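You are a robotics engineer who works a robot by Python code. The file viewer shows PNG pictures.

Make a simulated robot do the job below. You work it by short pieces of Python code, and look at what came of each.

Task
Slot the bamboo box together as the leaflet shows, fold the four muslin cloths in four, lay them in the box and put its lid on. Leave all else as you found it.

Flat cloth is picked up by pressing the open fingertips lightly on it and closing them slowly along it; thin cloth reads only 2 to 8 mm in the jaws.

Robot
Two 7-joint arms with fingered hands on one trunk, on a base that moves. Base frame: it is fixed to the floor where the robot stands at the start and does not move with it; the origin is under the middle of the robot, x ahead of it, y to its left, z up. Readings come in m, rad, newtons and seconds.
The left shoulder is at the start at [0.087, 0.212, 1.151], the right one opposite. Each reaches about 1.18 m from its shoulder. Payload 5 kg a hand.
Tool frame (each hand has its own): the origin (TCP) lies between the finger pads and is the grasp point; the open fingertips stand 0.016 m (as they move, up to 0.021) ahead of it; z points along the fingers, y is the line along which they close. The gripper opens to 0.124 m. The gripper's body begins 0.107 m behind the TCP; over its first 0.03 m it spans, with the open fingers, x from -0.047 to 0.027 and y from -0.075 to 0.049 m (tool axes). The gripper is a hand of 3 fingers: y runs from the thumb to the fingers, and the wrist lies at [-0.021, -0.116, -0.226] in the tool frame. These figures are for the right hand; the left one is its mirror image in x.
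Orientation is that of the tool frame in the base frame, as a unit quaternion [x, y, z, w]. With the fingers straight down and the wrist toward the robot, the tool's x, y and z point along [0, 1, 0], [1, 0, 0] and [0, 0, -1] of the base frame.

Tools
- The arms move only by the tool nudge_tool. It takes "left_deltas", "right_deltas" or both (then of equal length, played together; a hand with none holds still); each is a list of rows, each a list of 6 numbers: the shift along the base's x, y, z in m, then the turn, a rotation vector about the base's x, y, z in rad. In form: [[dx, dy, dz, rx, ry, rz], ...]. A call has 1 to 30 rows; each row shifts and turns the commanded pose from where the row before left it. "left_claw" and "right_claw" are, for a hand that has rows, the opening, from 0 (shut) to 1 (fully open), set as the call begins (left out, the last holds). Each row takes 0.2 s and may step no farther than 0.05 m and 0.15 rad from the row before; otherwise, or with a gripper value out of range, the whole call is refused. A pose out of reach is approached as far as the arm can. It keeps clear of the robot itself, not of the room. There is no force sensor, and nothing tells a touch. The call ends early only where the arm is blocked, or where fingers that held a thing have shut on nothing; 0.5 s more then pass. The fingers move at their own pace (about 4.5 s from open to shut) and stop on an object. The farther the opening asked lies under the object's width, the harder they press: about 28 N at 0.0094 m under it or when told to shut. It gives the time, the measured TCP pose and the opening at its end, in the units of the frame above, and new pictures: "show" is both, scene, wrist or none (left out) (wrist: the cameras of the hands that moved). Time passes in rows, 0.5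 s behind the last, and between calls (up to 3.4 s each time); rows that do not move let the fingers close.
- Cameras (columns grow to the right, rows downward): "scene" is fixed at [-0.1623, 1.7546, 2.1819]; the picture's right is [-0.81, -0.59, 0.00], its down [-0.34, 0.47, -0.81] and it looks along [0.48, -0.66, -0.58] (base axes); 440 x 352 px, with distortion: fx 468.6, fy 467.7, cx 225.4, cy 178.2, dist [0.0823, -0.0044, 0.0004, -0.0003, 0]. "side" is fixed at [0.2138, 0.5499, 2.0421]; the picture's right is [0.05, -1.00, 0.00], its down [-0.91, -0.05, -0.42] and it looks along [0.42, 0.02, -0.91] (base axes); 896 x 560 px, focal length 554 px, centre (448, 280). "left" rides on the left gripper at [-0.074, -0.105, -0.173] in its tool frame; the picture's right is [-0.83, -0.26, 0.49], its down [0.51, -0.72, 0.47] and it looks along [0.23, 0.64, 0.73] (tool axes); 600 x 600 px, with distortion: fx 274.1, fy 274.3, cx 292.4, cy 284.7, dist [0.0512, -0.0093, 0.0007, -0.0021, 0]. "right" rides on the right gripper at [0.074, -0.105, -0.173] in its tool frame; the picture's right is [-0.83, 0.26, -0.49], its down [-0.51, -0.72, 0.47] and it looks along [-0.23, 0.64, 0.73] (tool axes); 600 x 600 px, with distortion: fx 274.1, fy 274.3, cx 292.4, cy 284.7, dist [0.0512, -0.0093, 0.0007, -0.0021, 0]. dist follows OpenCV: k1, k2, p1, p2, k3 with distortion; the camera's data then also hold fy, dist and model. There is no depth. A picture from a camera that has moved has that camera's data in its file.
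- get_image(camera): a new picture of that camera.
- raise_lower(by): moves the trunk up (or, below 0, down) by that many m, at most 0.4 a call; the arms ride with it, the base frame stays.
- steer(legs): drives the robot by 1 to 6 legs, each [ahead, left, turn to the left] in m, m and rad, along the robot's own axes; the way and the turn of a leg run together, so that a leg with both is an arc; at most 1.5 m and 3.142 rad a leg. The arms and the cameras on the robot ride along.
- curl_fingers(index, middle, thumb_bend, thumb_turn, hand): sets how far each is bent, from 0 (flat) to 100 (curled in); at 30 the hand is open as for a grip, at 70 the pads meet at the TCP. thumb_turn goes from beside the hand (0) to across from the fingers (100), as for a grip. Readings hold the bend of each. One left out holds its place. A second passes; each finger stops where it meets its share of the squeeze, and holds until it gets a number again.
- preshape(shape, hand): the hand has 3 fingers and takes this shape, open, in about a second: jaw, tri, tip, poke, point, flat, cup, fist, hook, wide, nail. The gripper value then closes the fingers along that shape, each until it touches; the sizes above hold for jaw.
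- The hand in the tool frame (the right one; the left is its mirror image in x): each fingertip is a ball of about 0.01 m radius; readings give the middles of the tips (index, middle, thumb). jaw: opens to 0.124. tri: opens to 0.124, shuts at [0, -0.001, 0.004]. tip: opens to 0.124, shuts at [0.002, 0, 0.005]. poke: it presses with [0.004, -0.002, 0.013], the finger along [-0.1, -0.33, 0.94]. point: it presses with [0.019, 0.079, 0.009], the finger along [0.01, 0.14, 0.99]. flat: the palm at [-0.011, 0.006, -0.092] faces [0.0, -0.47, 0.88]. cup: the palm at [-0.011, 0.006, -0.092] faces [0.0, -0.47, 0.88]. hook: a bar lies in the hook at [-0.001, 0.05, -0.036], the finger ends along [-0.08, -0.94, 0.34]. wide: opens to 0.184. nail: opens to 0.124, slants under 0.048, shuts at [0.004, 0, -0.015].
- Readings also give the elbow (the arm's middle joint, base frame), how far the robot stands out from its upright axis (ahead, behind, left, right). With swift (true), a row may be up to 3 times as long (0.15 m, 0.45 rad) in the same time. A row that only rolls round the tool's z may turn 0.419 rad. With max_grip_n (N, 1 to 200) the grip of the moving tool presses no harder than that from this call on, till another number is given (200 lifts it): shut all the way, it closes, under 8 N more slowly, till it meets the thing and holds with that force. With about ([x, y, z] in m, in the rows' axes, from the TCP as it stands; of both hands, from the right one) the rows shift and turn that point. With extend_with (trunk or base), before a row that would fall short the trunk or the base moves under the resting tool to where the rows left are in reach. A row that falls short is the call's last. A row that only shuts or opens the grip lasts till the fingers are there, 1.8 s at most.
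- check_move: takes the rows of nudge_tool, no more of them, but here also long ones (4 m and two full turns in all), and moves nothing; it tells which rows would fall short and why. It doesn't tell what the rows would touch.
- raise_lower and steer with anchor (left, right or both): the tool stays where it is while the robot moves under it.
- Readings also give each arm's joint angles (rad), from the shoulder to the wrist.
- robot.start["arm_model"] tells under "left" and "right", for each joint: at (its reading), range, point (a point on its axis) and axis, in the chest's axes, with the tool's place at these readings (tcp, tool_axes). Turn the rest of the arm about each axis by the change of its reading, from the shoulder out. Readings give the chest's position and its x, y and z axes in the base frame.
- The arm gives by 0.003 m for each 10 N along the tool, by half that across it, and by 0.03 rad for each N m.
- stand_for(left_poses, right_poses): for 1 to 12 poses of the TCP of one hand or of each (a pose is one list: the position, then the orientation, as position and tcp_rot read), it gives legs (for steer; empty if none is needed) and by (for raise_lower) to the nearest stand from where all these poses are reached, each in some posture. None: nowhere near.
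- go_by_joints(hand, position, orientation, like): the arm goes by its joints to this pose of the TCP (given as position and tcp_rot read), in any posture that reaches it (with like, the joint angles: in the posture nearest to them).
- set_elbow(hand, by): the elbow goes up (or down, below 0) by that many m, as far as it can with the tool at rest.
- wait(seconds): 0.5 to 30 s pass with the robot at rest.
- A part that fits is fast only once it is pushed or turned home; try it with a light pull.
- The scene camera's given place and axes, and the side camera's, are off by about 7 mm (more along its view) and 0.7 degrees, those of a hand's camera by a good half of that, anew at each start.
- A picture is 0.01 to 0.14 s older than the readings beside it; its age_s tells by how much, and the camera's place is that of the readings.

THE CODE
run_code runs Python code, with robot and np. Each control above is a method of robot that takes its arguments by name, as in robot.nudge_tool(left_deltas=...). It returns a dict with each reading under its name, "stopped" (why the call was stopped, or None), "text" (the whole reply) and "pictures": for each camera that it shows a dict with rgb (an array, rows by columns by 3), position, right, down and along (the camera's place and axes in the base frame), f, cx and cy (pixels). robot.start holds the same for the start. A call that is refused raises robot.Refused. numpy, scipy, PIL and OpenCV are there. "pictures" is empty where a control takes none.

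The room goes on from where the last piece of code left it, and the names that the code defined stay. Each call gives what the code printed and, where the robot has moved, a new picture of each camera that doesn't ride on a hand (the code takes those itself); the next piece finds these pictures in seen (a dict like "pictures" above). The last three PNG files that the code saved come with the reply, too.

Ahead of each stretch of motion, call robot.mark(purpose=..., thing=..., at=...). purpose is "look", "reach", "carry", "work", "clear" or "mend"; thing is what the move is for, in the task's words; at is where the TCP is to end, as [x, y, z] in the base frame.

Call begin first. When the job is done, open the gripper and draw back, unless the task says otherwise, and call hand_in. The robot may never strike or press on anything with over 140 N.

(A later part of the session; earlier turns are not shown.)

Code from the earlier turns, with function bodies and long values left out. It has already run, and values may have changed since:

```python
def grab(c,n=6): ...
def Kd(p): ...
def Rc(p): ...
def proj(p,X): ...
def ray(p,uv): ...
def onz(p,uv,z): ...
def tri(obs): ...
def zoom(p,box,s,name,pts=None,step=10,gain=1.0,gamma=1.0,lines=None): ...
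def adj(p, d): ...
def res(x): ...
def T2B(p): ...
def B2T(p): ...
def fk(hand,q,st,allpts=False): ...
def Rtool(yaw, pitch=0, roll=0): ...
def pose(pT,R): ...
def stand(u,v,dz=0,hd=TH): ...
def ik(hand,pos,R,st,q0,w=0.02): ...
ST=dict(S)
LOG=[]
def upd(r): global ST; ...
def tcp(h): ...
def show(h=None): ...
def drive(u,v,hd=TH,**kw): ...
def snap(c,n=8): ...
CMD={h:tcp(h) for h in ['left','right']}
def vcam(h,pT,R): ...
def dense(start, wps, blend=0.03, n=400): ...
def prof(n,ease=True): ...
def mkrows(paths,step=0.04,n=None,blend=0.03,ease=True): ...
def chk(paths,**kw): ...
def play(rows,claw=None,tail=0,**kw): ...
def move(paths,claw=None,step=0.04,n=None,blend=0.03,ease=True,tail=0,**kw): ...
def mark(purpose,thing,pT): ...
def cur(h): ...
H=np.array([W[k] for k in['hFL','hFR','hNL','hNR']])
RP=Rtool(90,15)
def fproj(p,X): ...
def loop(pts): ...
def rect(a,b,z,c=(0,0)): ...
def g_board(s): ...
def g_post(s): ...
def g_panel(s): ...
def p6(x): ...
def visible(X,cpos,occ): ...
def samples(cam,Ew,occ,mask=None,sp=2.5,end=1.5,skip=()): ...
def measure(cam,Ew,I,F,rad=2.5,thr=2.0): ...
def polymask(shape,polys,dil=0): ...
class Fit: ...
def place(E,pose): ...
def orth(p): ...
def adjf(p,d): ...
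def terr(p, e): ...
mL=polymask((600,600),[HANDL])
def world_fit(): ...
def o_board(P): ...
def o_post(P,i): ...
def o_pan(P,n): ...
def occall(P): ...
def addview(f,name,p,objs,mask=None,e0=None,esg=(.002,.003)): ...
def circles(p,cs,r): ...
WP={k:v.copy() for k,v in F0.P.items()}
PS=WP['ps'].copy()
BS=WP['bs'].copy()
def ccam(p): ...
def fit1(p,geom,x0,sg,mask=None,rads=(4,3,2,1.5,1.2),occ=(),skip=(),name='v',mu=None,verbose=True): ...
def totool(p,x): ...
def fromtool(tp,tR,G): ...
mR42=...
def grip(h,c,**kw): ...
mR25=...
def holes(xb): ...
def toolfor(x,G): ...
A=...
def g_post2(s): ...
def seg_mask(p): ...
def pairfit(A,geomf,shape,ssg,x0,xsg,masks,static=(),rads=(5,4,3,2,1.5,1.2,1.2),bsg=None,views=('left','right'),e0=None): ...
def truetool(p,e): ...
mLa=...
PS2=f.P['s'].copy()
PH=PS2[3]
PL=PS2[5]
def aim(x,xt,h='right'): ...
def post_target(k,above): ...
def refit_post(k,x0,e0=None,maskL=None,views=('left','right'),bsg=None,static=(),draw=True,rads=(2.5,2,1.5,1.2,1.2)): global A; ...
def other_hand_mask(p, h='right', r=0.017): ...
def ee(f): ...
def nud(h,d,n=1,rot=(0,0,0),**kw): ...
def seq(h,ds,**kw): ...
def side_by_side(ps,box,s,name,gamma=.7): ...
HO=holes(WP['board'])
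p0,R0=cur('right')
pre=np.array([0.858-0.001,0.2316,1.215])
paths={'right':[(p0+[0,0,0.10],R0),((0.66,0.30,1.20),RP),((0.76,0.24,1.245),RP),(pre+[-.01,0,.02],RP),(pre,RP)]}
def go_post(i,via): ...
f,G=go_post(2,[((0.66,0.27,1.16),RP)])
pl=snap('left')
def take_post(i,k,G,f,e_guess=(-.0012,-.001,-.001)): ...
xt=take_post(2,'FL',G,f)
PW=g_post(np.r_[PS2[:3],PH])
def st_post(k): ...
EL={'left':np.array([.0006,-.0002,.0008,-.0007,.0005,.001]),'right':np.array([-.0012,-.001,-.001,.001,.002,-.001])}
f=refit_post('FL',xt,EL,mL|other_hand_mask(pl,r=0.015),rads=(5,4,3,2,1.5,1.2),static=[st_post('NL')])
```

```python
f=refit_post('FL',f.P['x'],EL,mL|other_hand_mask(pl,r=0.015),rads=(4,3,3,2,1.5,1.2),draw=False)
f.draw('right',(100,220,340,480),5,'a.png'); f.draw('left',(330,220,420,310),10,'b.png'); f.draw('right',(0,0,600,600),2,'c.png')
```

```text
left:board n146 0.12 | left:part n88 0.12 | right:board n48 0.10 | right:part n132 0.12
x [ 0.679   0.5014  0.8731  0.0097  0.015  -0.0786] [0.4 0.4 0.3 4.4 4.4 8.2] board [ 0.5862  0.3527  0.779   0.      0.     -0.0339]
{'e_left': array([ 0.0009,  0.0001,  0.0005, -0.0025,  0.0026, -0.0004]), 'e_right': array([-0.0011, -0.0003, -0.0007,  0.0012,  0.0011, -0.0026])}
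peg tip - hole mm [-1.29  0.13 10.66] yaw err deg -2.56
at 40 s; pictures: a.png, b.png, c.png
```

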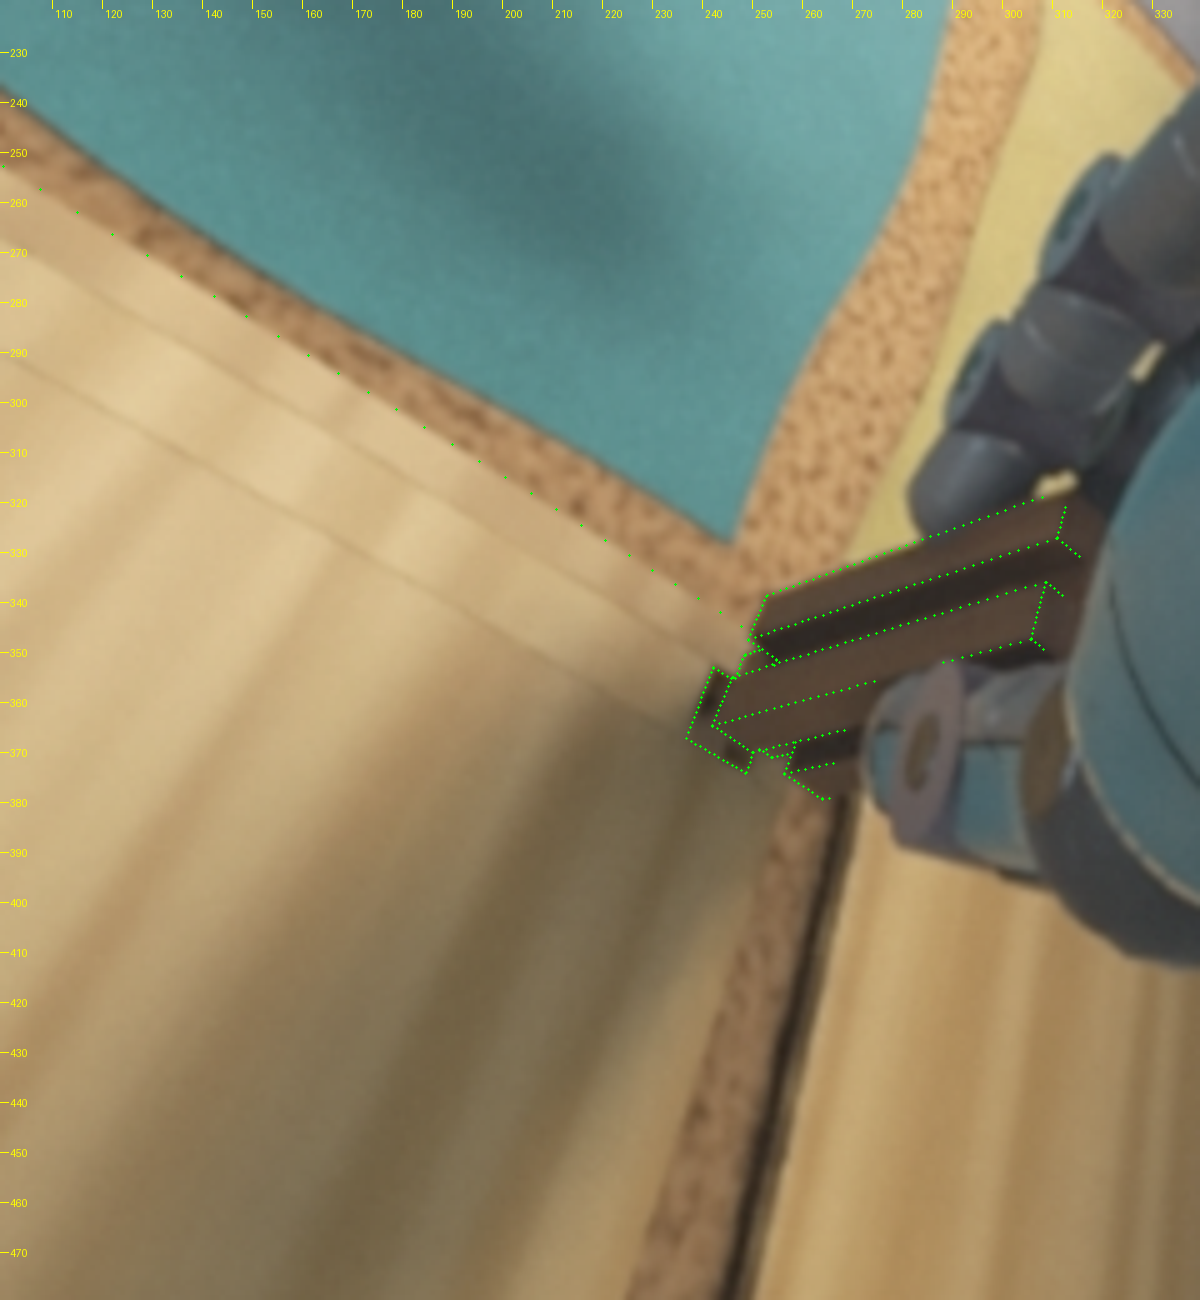

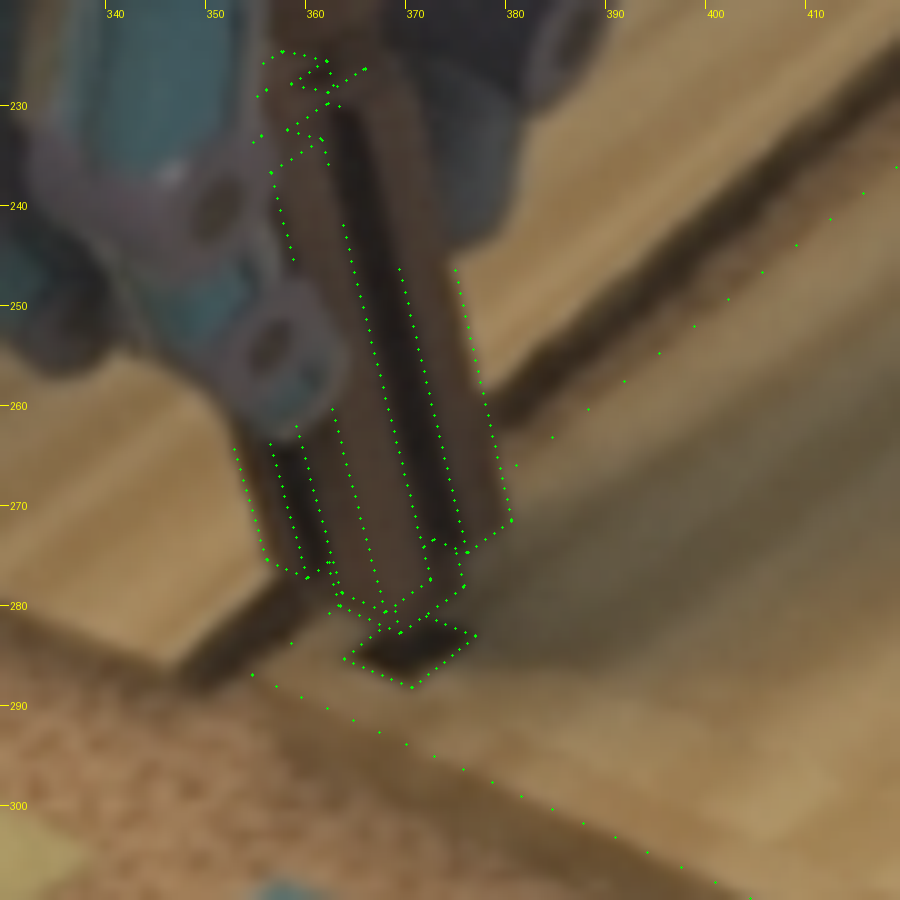

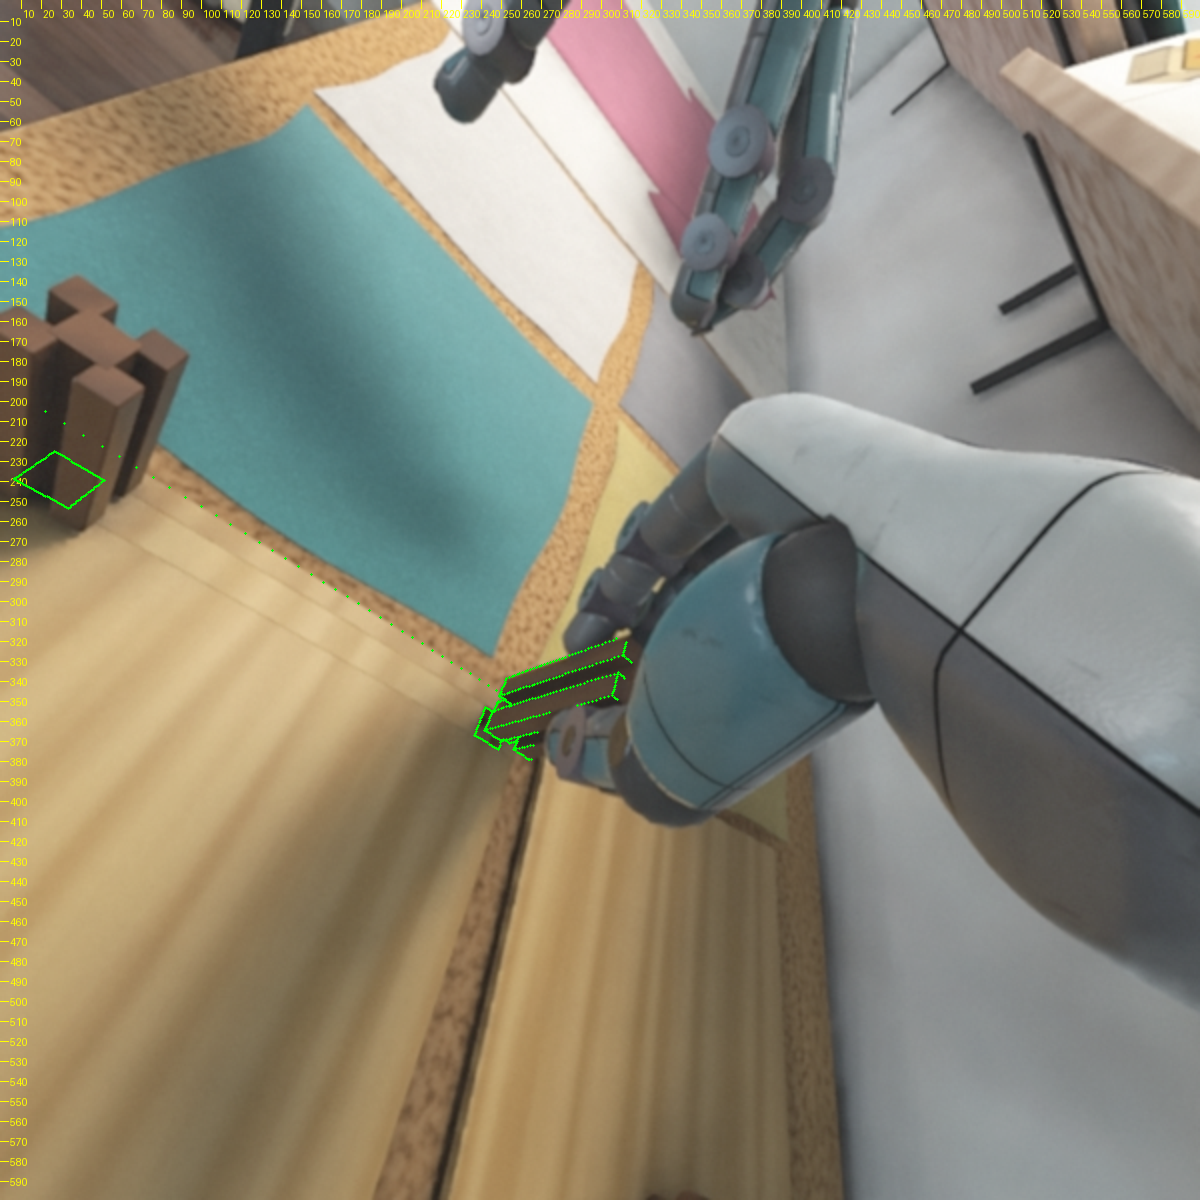

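```python
def subdiv(E,n):
    out=[]
    for (a,b),k in zip(E,n):
        a=np.array(a);b=np.array(b)
        out+=[(a+(b-a)*i/k,a+(b-a)*(i+1)/k) for i in range(k)]
    return np.array(out)
_gb=g_board
def g_board(s):
    E,B=_gb(s); return subdiv(E,[4,6,4,6]+[1]*16),B
_gp=g_panel
def g_panel(s):
    E,B=_gp(s); return subdiv(E,[1,5,1,5,1,1,1,1,1,5,1,5]),B
def occ_post(k):
    o,R,_=st_post(k); return (o,R,(np.zeros((0,2,3)),[((-.015,-.015,-PH),(.015,.015,.002))]))
def samples(cam,Ew,occ,mask=None,sp=2.5,end=1.5,skip=()):
    I=[];F=[]
    if len(Ew)==0: return np.zeros(0,int),np.zeros(0)
    a=fproj(cam,Ew[:,0]);b=fproj(cam,Ew[:,1]); L=np.linalg.norm(b-a,axis=1)
    for i,l in enumerate(L):
        if i in skip or l<2*end+.5 or l>3000: continue
        n=min(int((l-2*end)/sp)+1,30); f=np.linspace(end/l,1-end/l,n) if n>1 else np.array([.5]); I+=[i]*n;F+=list(f)
    I=np.array(I,int);F=np.array(F)
    if len(I)==0: return I,F
    X=Ew[I,0]+(Ew[I,1]-Ew[I,0])*F[:,None]; uv=fproj(cam,X); h,w=cam['rgb'].shape[:2]
    Xc=(X-cam['position'])@np.array(cam['along'])
    ok=visible(X,cam['position'],occ)&(uv[:,0]>4)&(uv[:,0]<w-5)&(uv[:,1]>4)&(uv[:,1]<h-5)&(Xc>0.45*np.linalg.norm(X-cam['position'],axis=1))
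    if mask is not None:
        ui=np.clip(uv.round().astype(int),0,[w-1,h-1]); ok&=~mask[ui[:,1],ui[:,0]]
    return I[ok],F[ok]
f=refit_post('FL',f.P['x'],ee(f),mL|other_hand_mask(pl,r=0.017),rads=(3,2,1.5,1.2),draw=False,static=[occ_post('NL')])
f.draw('right',(0,0,600,600),2,'c.png'); f.draw('left',(300,150,600,400),4,'b.png')
```

```text
left:board n226 0.12 | left:st0 n0 0.00 | left:part n84 0.13 | right:board n156 0.11 | right:st0 n0 0.00 | right:part n131 0.13
x [ 0.6791  0.5014  0.8733  0.008   0.0149 -0.0776] [0.4 0.4 0.3 4.4 4.6 8.6] board [ 0.5862  0.3527  0.779   0.      0.     -0.0339]
{'e_left': array([ 0.0008,  0.0001,  0.0007, -0.0022,  0.0023,  0.    ]), 'e_right': array([-0.0012, -0.0004, -0.0002, -0.0007,  0.0021, -0.0022])}
peg tip - hole mm [-1.21  0.05 10.87] yaw err deg -2.5
at 40 s; pictures: c.png, b.png
```

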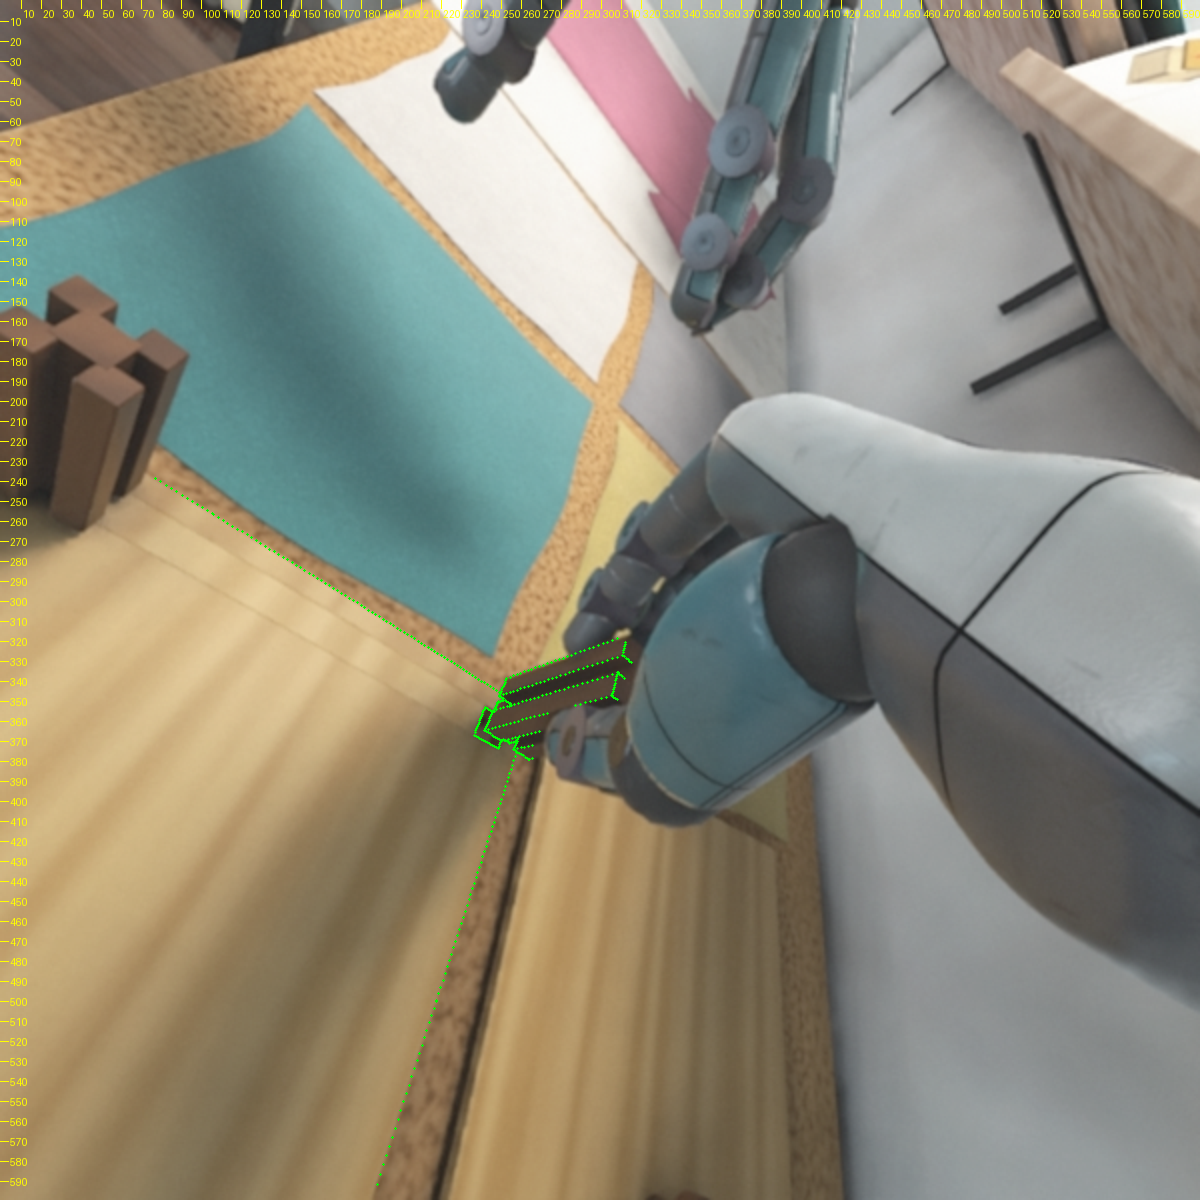

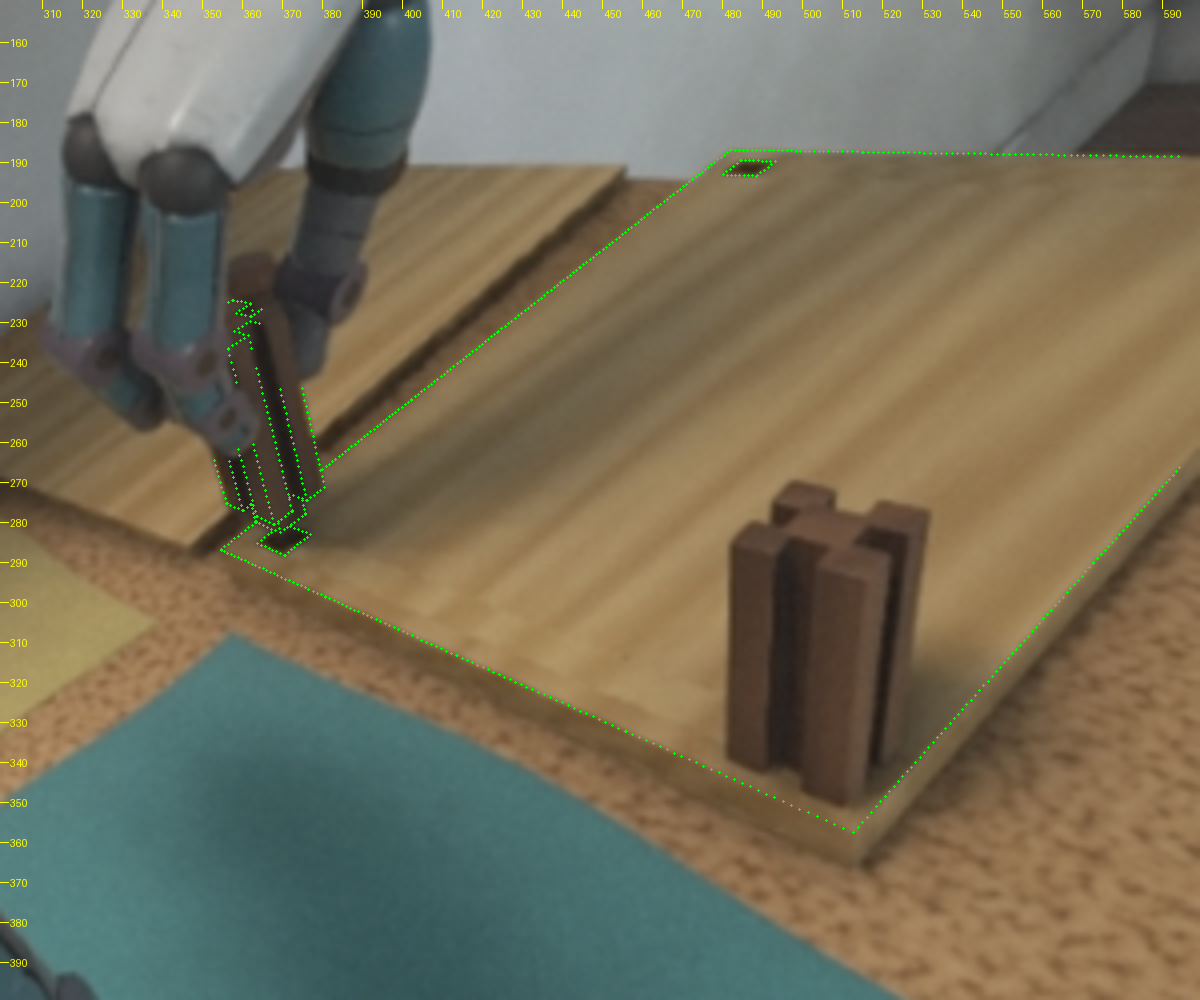

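```python
def insert_post(k,f,name,press=0.006):
    xt=post_target(k,0.0015); w=aim(f.P['x'],xt); mark('work',name,w[0]-[0,0,.012])
    rows=mkrows({'right':[w]},n=3)
    rows['right']=np.r_[rows['right'],np.zeros((1,6)),np.tile([0,0,-.002,0,0,0],(3,1))]
    play(rows)
    give=tcp('right')[0][2]-CMD['right'][0][2]
    if give<0.0012:
        seq('right',[(0,0,-.003),(0,0,-.003),(0,0,-press/2),(0,0,-press/2)]); return True
    print('not in'); return False
ok=insert_post('FL',f,'corner post 2')
f=refit_post('FL',post_target('FL',-PL if ok else 0),ee(f),mL|other_hand_mask(pl,r=0.017),rads=(3,2,1.5,1.2),static=[occ_post('NL')])
```

```text
right uvz [0.6764 0.5034 0.84  ] meas-cmd mm [ 1.1 -0.4 -0.2] deg [ 0.    0.2  -0.16] gap 0.0203 t 42.3
right uvz [0.6759 0.5039 0.834 ] meas-cmd mm [0.5 0.1 5.8] deg [ 0.22 -0.05 -0.24] gap 0.0202 t 43.3
left:board n208 0.13 | left:st0 n0 0.00 | left:part n60 0.16 | right:board n140 0.10 | right:st0 n0 0.00 | right:part n125 0.13
x [ 0.679   0.5024  0.8531 -0.0067 -0.0024 -0.0111] [0.4 0.4 0.3 5.  5.2 9.6] board [ 0.5862  0.3527  0.779   0.      0.     -0.0339]
{'e_left': array([ 0.0009,  0.0001,  0.0008, -0.0025,  0.0022, -0.0005]), 'e_right': array([-0.0008, -0.0003, -0.0002,  0.0005,  0.0019, -0.0025])}
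peg tip - hole mm [ 0.04 -0.19 -9.35] yaw err deg 1.31
at 43 s; pictures: scene, side, a.png, b.png
```

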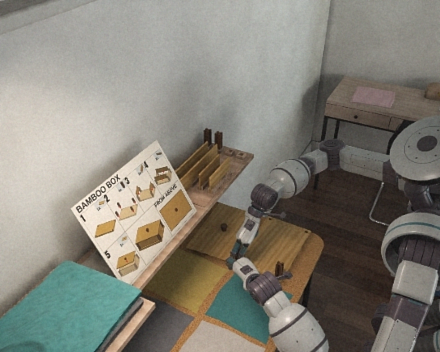

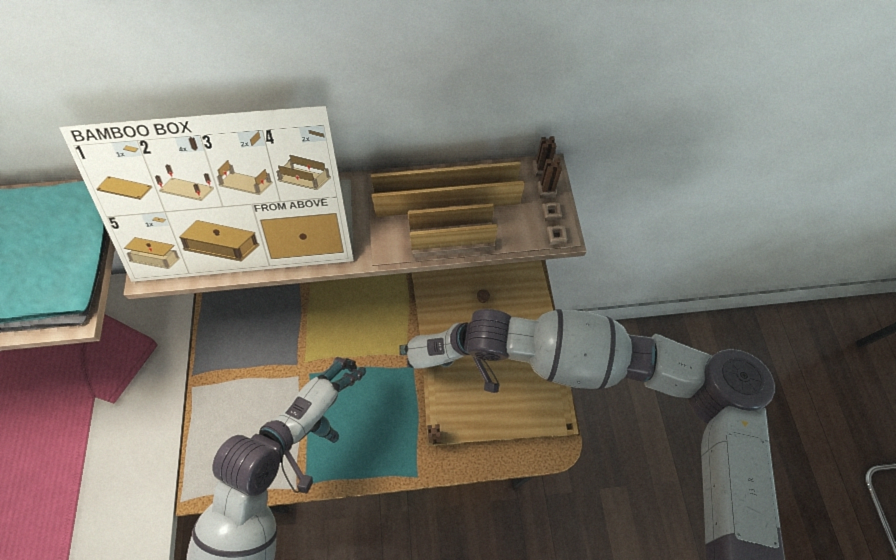

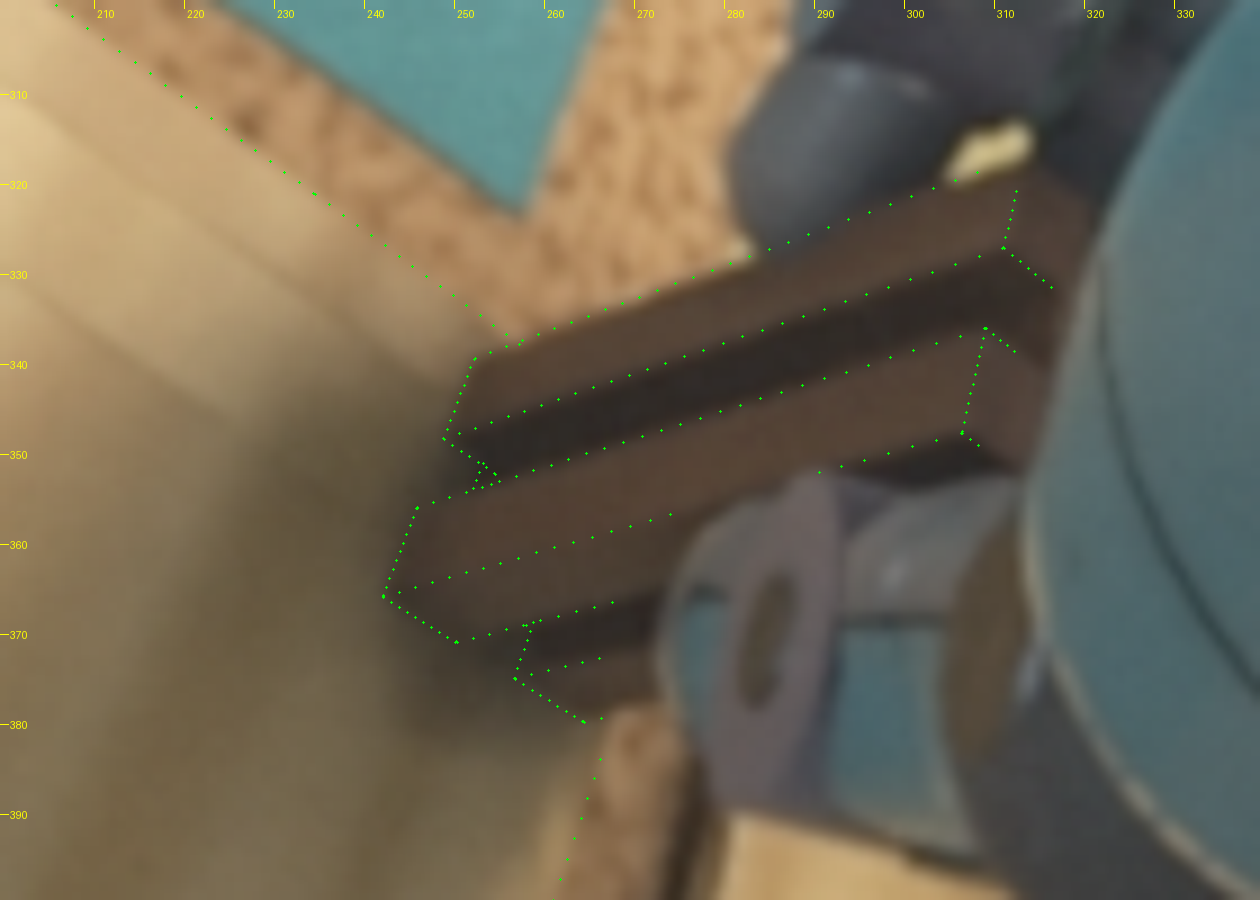

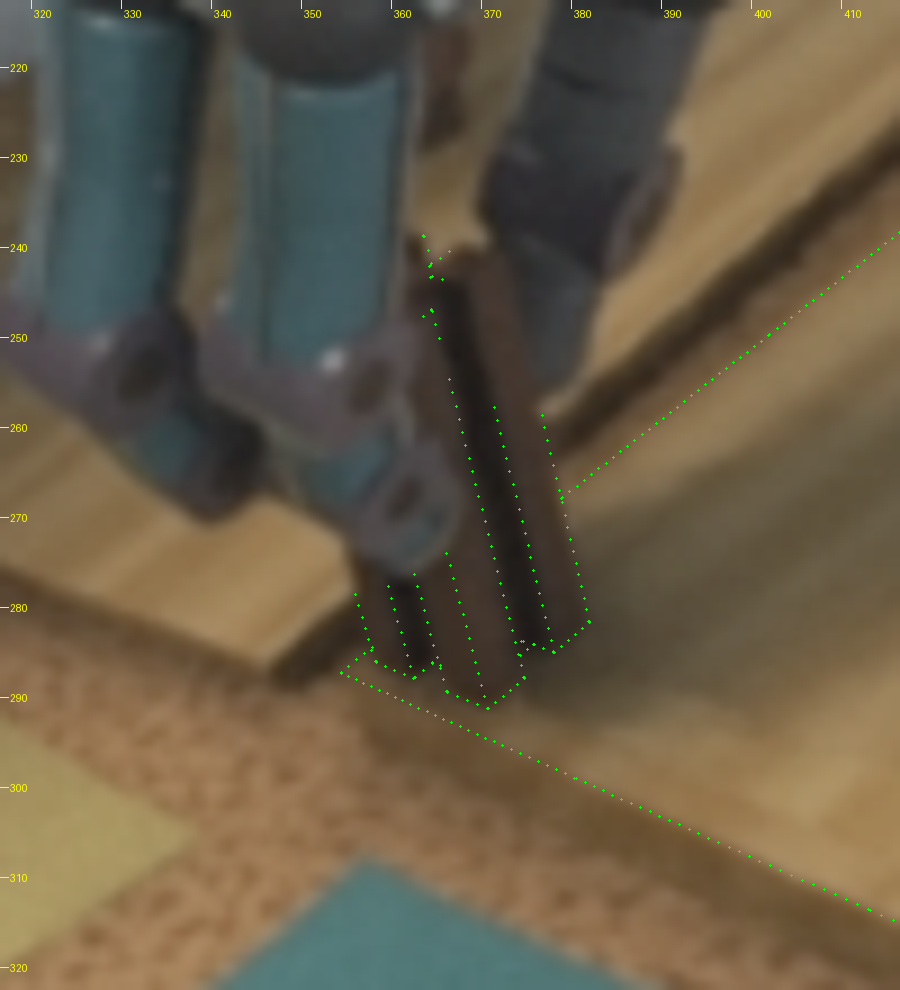

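```python
g=Fit(); g.par('board',WP['board'],[1e-8]*6); g.par('a',np.r_[HO['NL']+[0,0,PH],0,0,-.034],[.001,.001,.002,.005,.005,.03]); g.par('b',f.P['x'],[.001,.001,.002,.005,.005,.03])
g.par('s',PS2,[.0003,.0003,.0003,.002,1e-8,1e-8]); g.par('bs',BS,[.0005,.0005,1e-8,.0003,.0003,1e-8])
occ=lambda P:[(p6(P['a']),g_post2(P['s'])[1]),(p6(P['b']),g_post2(P['s'])[1]),(p6(P['board']),g_board(BS)[1])]
mk={'left':mL|other_hand_mask(pl,r=0.017),'right':mR25}
for c in['left','right']:
    cam=ccam(A[c]); g.par('e_'+c,f.P['e_'+c],np.repeat((.0025,.004),3),np.zeros(6)); camf=lambda P,cam=cam,c=c:terr(cam,P['e_'+c])
    g.term(c+':board',camf,lambda P:place(g_board(P['bs'])[0][:20],p6(P['board'])),occ,mk[c])
    for n in'ab': g.term(c+':'+n,camf,lambda P,n=n:place(g_post2(P['s'])[0][:52],p6(P[n])),occ,mk[c])
g.run((2.5,2,1.5,1.2,1.2))
for n in g.P: print(n,g.P[n],(g.sd[n]*1e3).round(1))
print('gaps mm',[(g.P[n][2]-g.P['s'][3]-0.779)*1e3 for n in'ab'])
g.draw('right',(0,130,120,280),8,'a.png'); zoom(A['right'],(0,210,90,280),14,'b.png',gamma=.6); zoom(A['left'],(470,315,540,370),16,'c.png',gamma=.6)
```

```text
left:board n198 0.12 | left:a n225 0.13 | left:b n61 0.15 | right:board n138 0.08 | right:a n356 0.25 | right:b n123 0.11
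board [ 0.5862  0.3527  0.779   0.      0.     -0.0339] [0. 0. 0. 0. 0. 0.]
a [ 0.5033  0.5082  0.8533 -0.0045 -0.0048 -0.0132] [0.3 0.3 0.3 2.4 1.9 2.5]
b [ 0.679   0.5024  0.8536 -0.0063 -0.0015 -0.0061] [0.4 0.3 0.4 3.3 3.4 8.6]
s [0.0255 0.0075 0.0068 0.0739 0.0131 0.0105] [0.1 0.1 0.1 0.3 0.  0. ]
bs [0.2099 0.3391 0.013  0.1757 0.305  0.0141] [0.4 0.4 0.  0.3 0.3 0. ]
e_left [ 0.0009 -0.      0.001  -0.0019  0.0017 -0.0008] [0.5 0.5 0.8 1.2 1.6 1.2]
e_right [-0.0017 -0.0013  0.0013  0.001   0.0047 -0.0009] [0.2 0.4 0.4 2.3 1.9 1.5]
gaps mm [np.float64(0.4558817064435061), np.float64(0.6794406587999902)]
at 43 s; pictures: a.png, b.png, c.png
```

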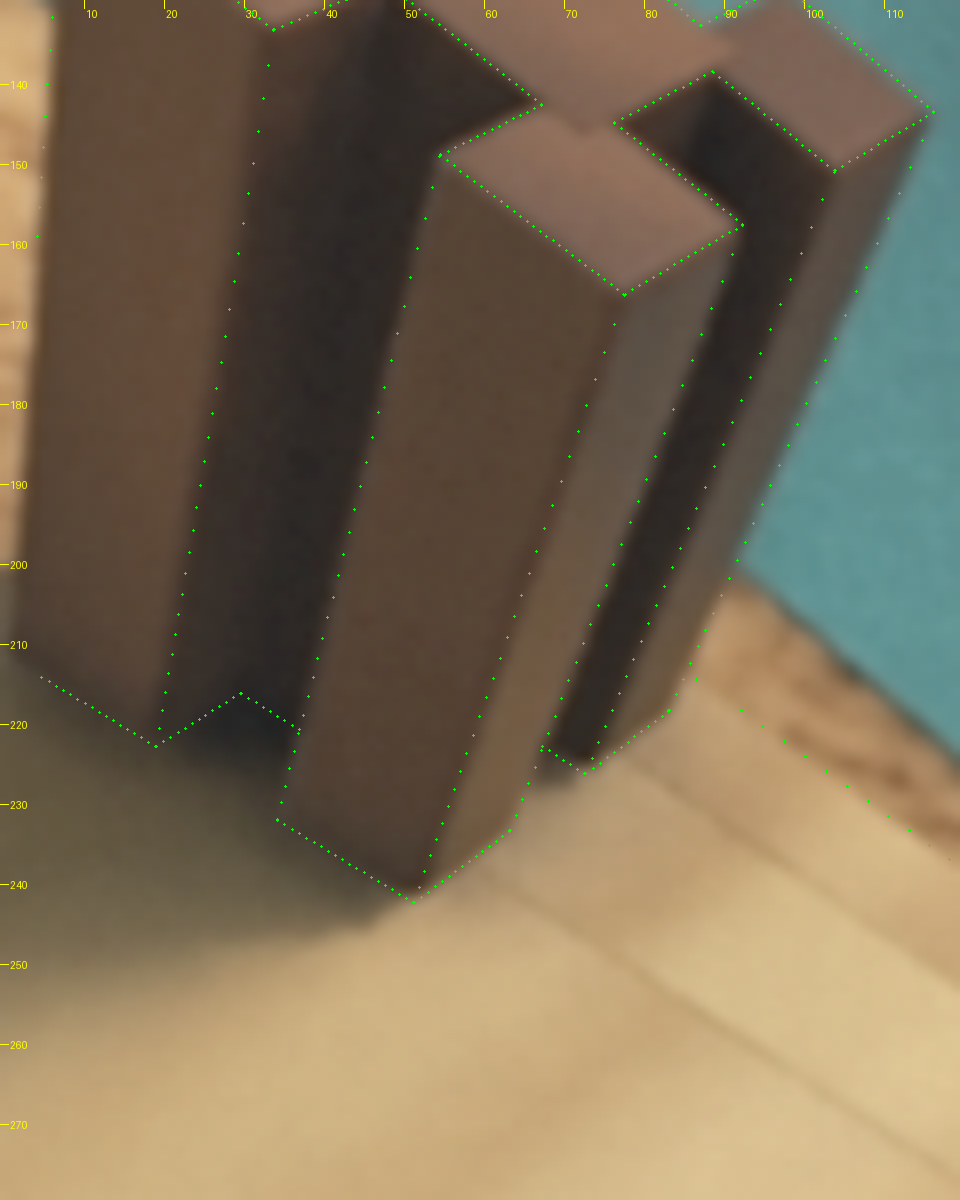

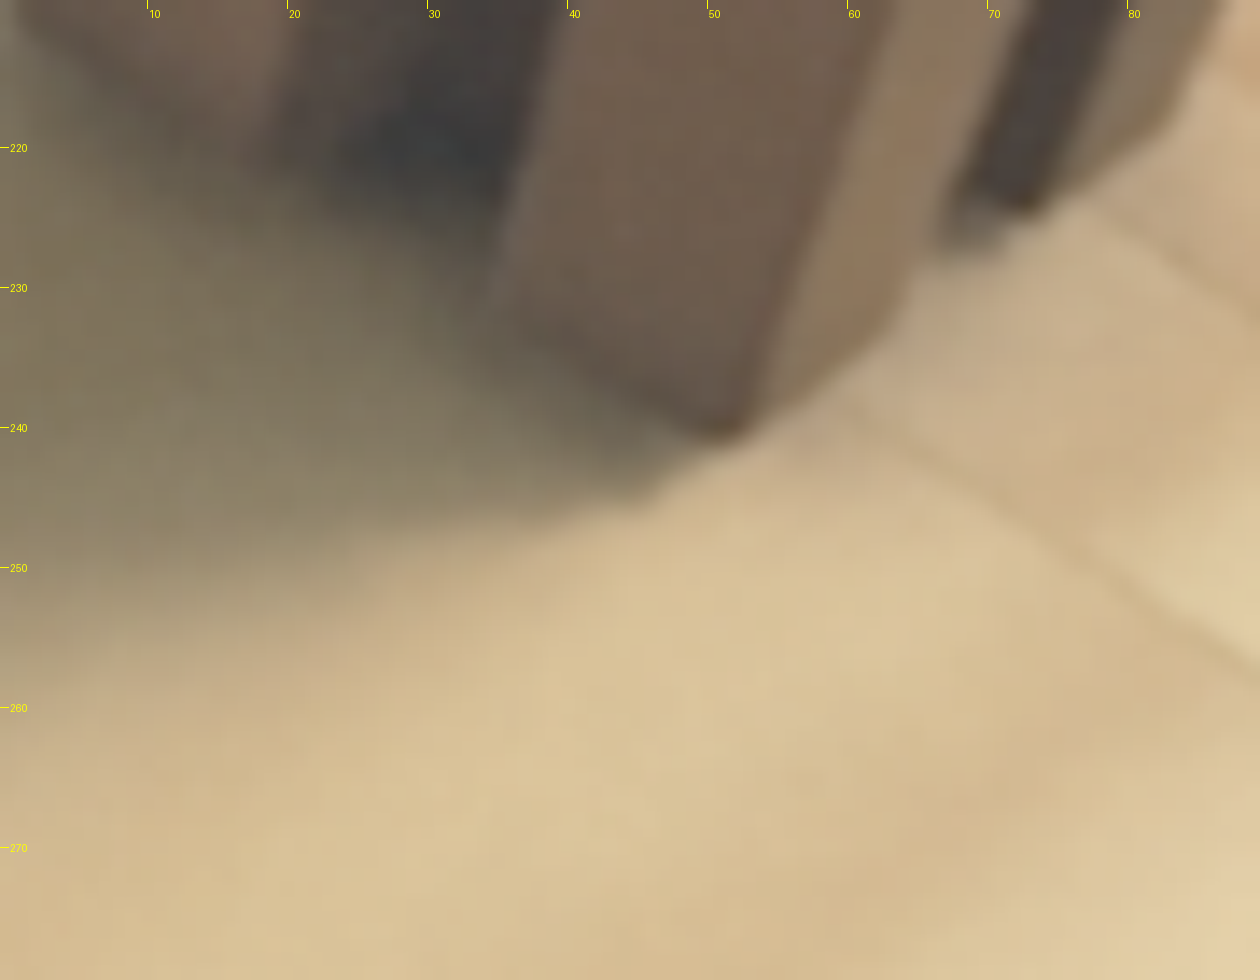

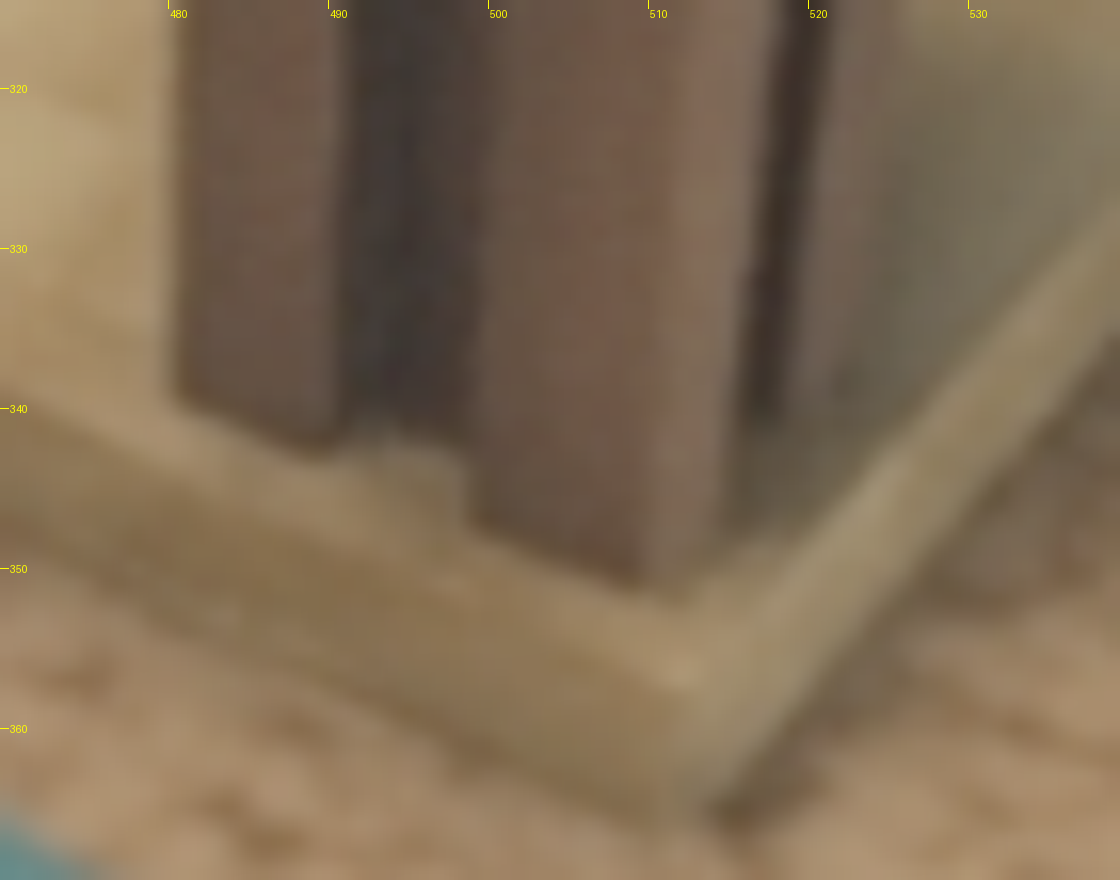

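```python
old=[p for p in LOG if abs(p['t']-15.9)<.2]
pr=[p for p in old if p['cam']=='right'][0]; pl0=[p for p in old if p['cam']=='left'][0]
fo=pairfit({'left':pl0,'right':pr},g_post2,PS2,[.0003,.0003,.0003,.003,.001,.003],[0.5026,0.5063,0.8958,0,0.013,-0.023],[.004,.004,.004,.03,.03,.05],{'left':mLa,'right':mR25},rads=(3,2,1.5,1.2))
print(fo.P['s'],fo.P['x'])
cam=terr(ccam(pr),fo.P['e_right']); t,R=p6(WP['board']); c=(-BS[3]/2,BS[4]/2)
lines=[fproj(cam,place(np.array(rect(BS[5],BS[5],-d,c)+rect(BS[5],BS[5],-d,c)[:1]),(t,R))) for d in(0,0.010,0.013)]
zoom(pr,(218,350,248,380),30,'a.png',gamma=.5,lines=lines,step=5); zoom(pr,(218,350,248,380),30,'b.png',gamma=.5,step=5)
cam=terr(ccam(pl0),fo.P['e_left'])
lines=[fproj(cam,place(np.array(rect(BS[0],BS[1],-d)),(t,R))[[0,1,2]]*[1,1,1]) for d in(0,)]
cn=np.array([[-BS[0]/2,BS[1]/2,-d] for d in(0,0.010,0.012,0.014,0.016)])
zoom(pl0,(490,325,530,375),20,'c.png',gamma=.6,pts=fproj(cam,place(cn,(t,R))),step=5)
```

```text
left:board n192 0.09 | left:part n88 0.12 | right:board n183 0.14 | right:part n137 0.15
[0.0254 0.0073 0.0068 0.0731 0.0134 0.0102] [ 0.5028  0.5066  0.8959  0.0003  0.0127 -0.0233]
at 43 s; pictures: a.png, b.png, c.png
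```

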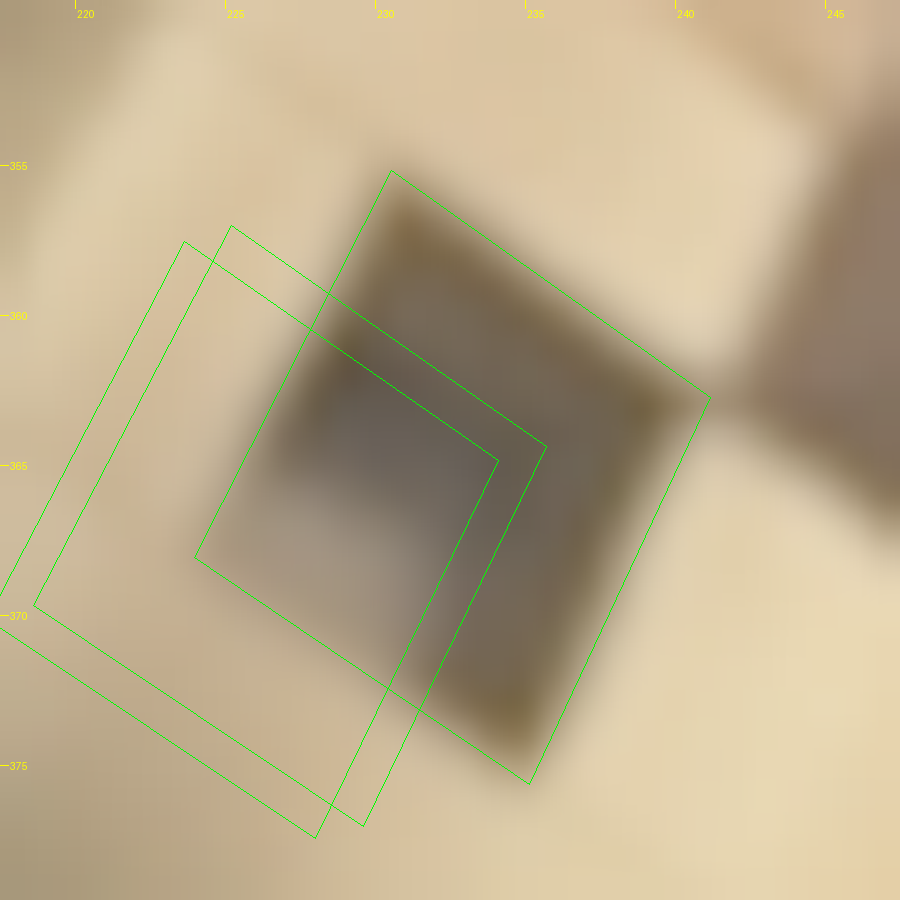

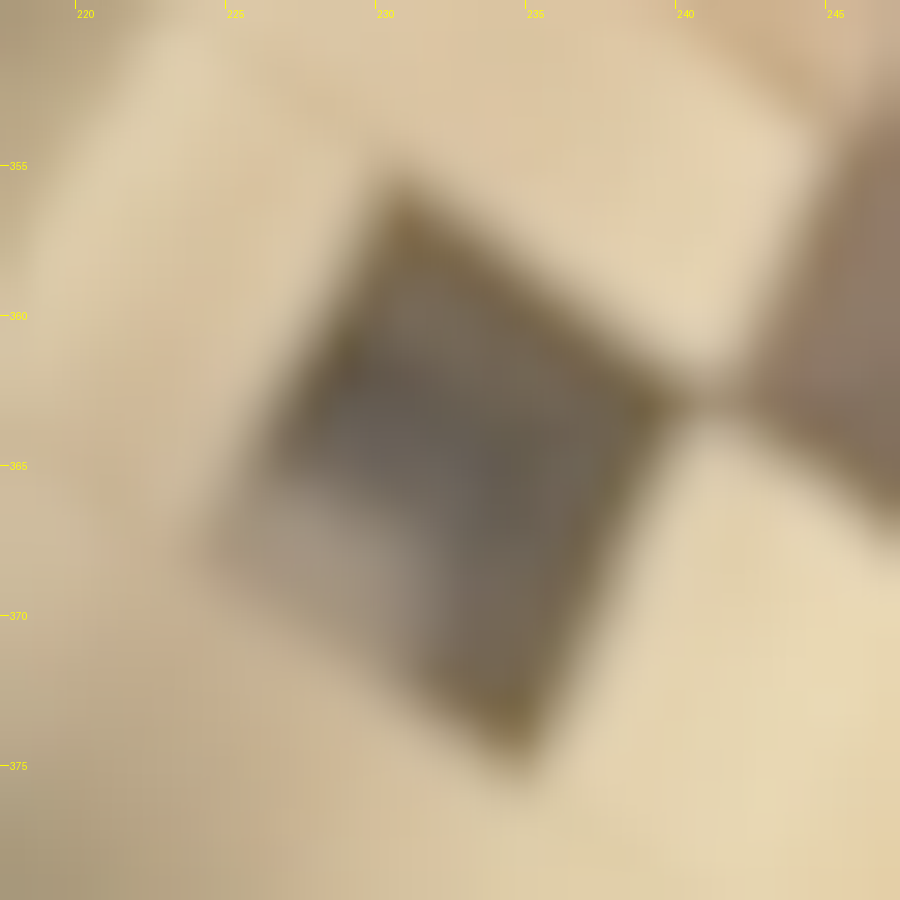

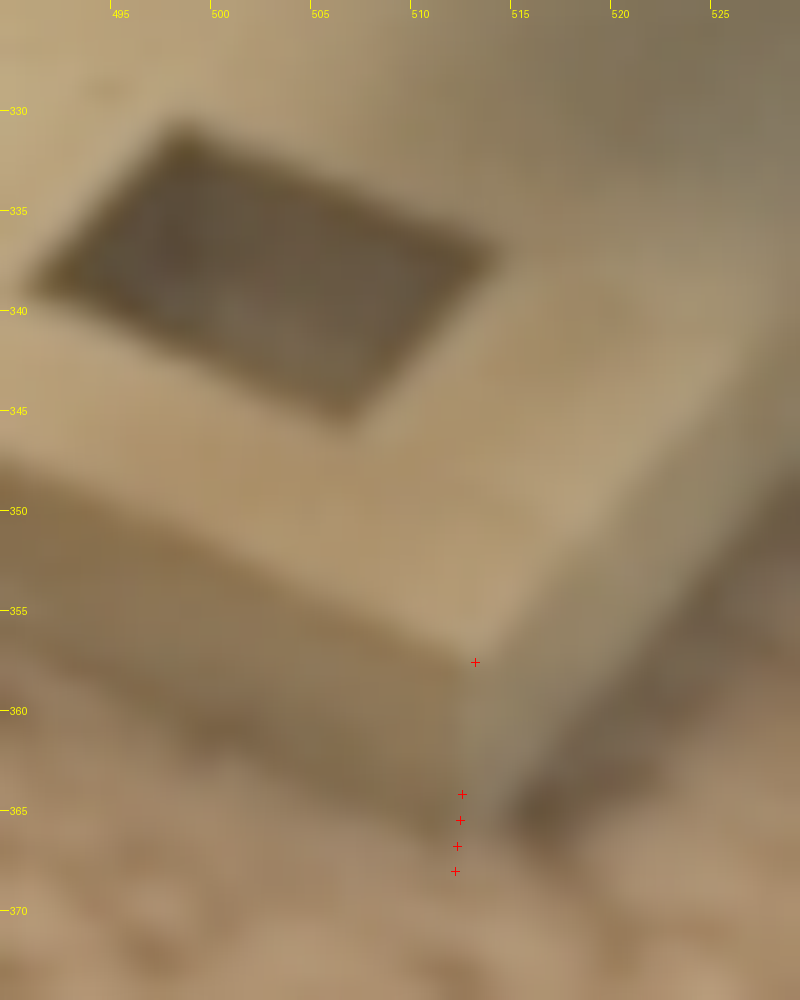

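```python
PS2[3]=0.0737; PS2[5]=0.0098; PH=PS2[3]; PL=PS2[5]; PW=g_post(np.r_[PS2[:3],PH])
def release_post(name,f):
    give=max(0,tcp('right')[0][2]-CMD['right'][0][2]); yaw=-(f.P['x'][5]-f.P['board'][5]); yaw=float(np.clip(yaw,-.04,.04))
    mark('clear',name,cur('right')[0]+[0,0,.09])
    seq('right',[(0,0,give*.45,0,0,0),(0,0,give*.4,0,0,yaw)])
    grip('right',0.043/0.124)
def go_post(i,via,left=None):
    g=np.array([WP[f'p{i}'][0]-0.0045,0.2318,1.170])
    p0,R0=cur('right')
    paths={'right':[(p0+[0,0,0.075],R0)]+via+[((g[0]-0.045,0.231,1.195),RP),(g,RP)]}
    if left: paths['left']=[left]
    r=robot.check_move(**{h+'_deltas':v.tolist() for h,v in mkrows(paths,blend=0.04).items()})
    assert 'every row' in r['text'],r['text']
    mark('reach',f'corner post {i}',g); move(paths,blend=0.04)
    p=snap('right')
    f=fit1(p,g_post(PS),[WP[f'p{i}'][0],0.2307,1.187,0,0,0],[.003,.003,.0015,.005,.005,.01],mR42)
    G=totool(p,f.P['x']); print(f.P['x'],'post axis at tip height, tool frame',G[0]+G[1]@[0,0,-0.022])
    f.draw('v',(200,270,380,430),5,'a.png'); return f,G
release_post('corner post 2',f)
LW2=((0.555,0.665,0.905),Rtool(-38,8,-22)); c=vcam('left',*LW2); print(B2T(c['position']),proj(c,H).round().tolist(),proj(c,H+[0,0,.1]).round().tolist(),B2T(np.array(ST['left_fingertips'])@LW2[1].T+T2B(LW2[0])))
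```

```text
right uvz [0.6759 0.5038 0.8343] meas-cmd mm [0.6 0.  1.2] deg [ 0.35 -0.06  0.16] gap 0.0202 t 44.0
right uvz [0.676  0.5037 0.8328] meas-cmd mm [ 0.7 -0.1 -0.3] deg [0.26 0.08 0.03] gap 0.0434 t 45.5
[0.4038 0.7289 1.0443] [[336.0, 297.0], [432.0, 206.0], [454.0, 335.0], [549.0, 205.0]] [[316.0, 244.0], [427.0, 156.0], [446.0, 261.0], [558.0, 135.0]] [[0.6046 0.6186 0.9261]
 [0.6203 0.6372 0.9212]
 [0.4991 0.7016 0.8792]]
at 45 s; pictures: scene, side
```

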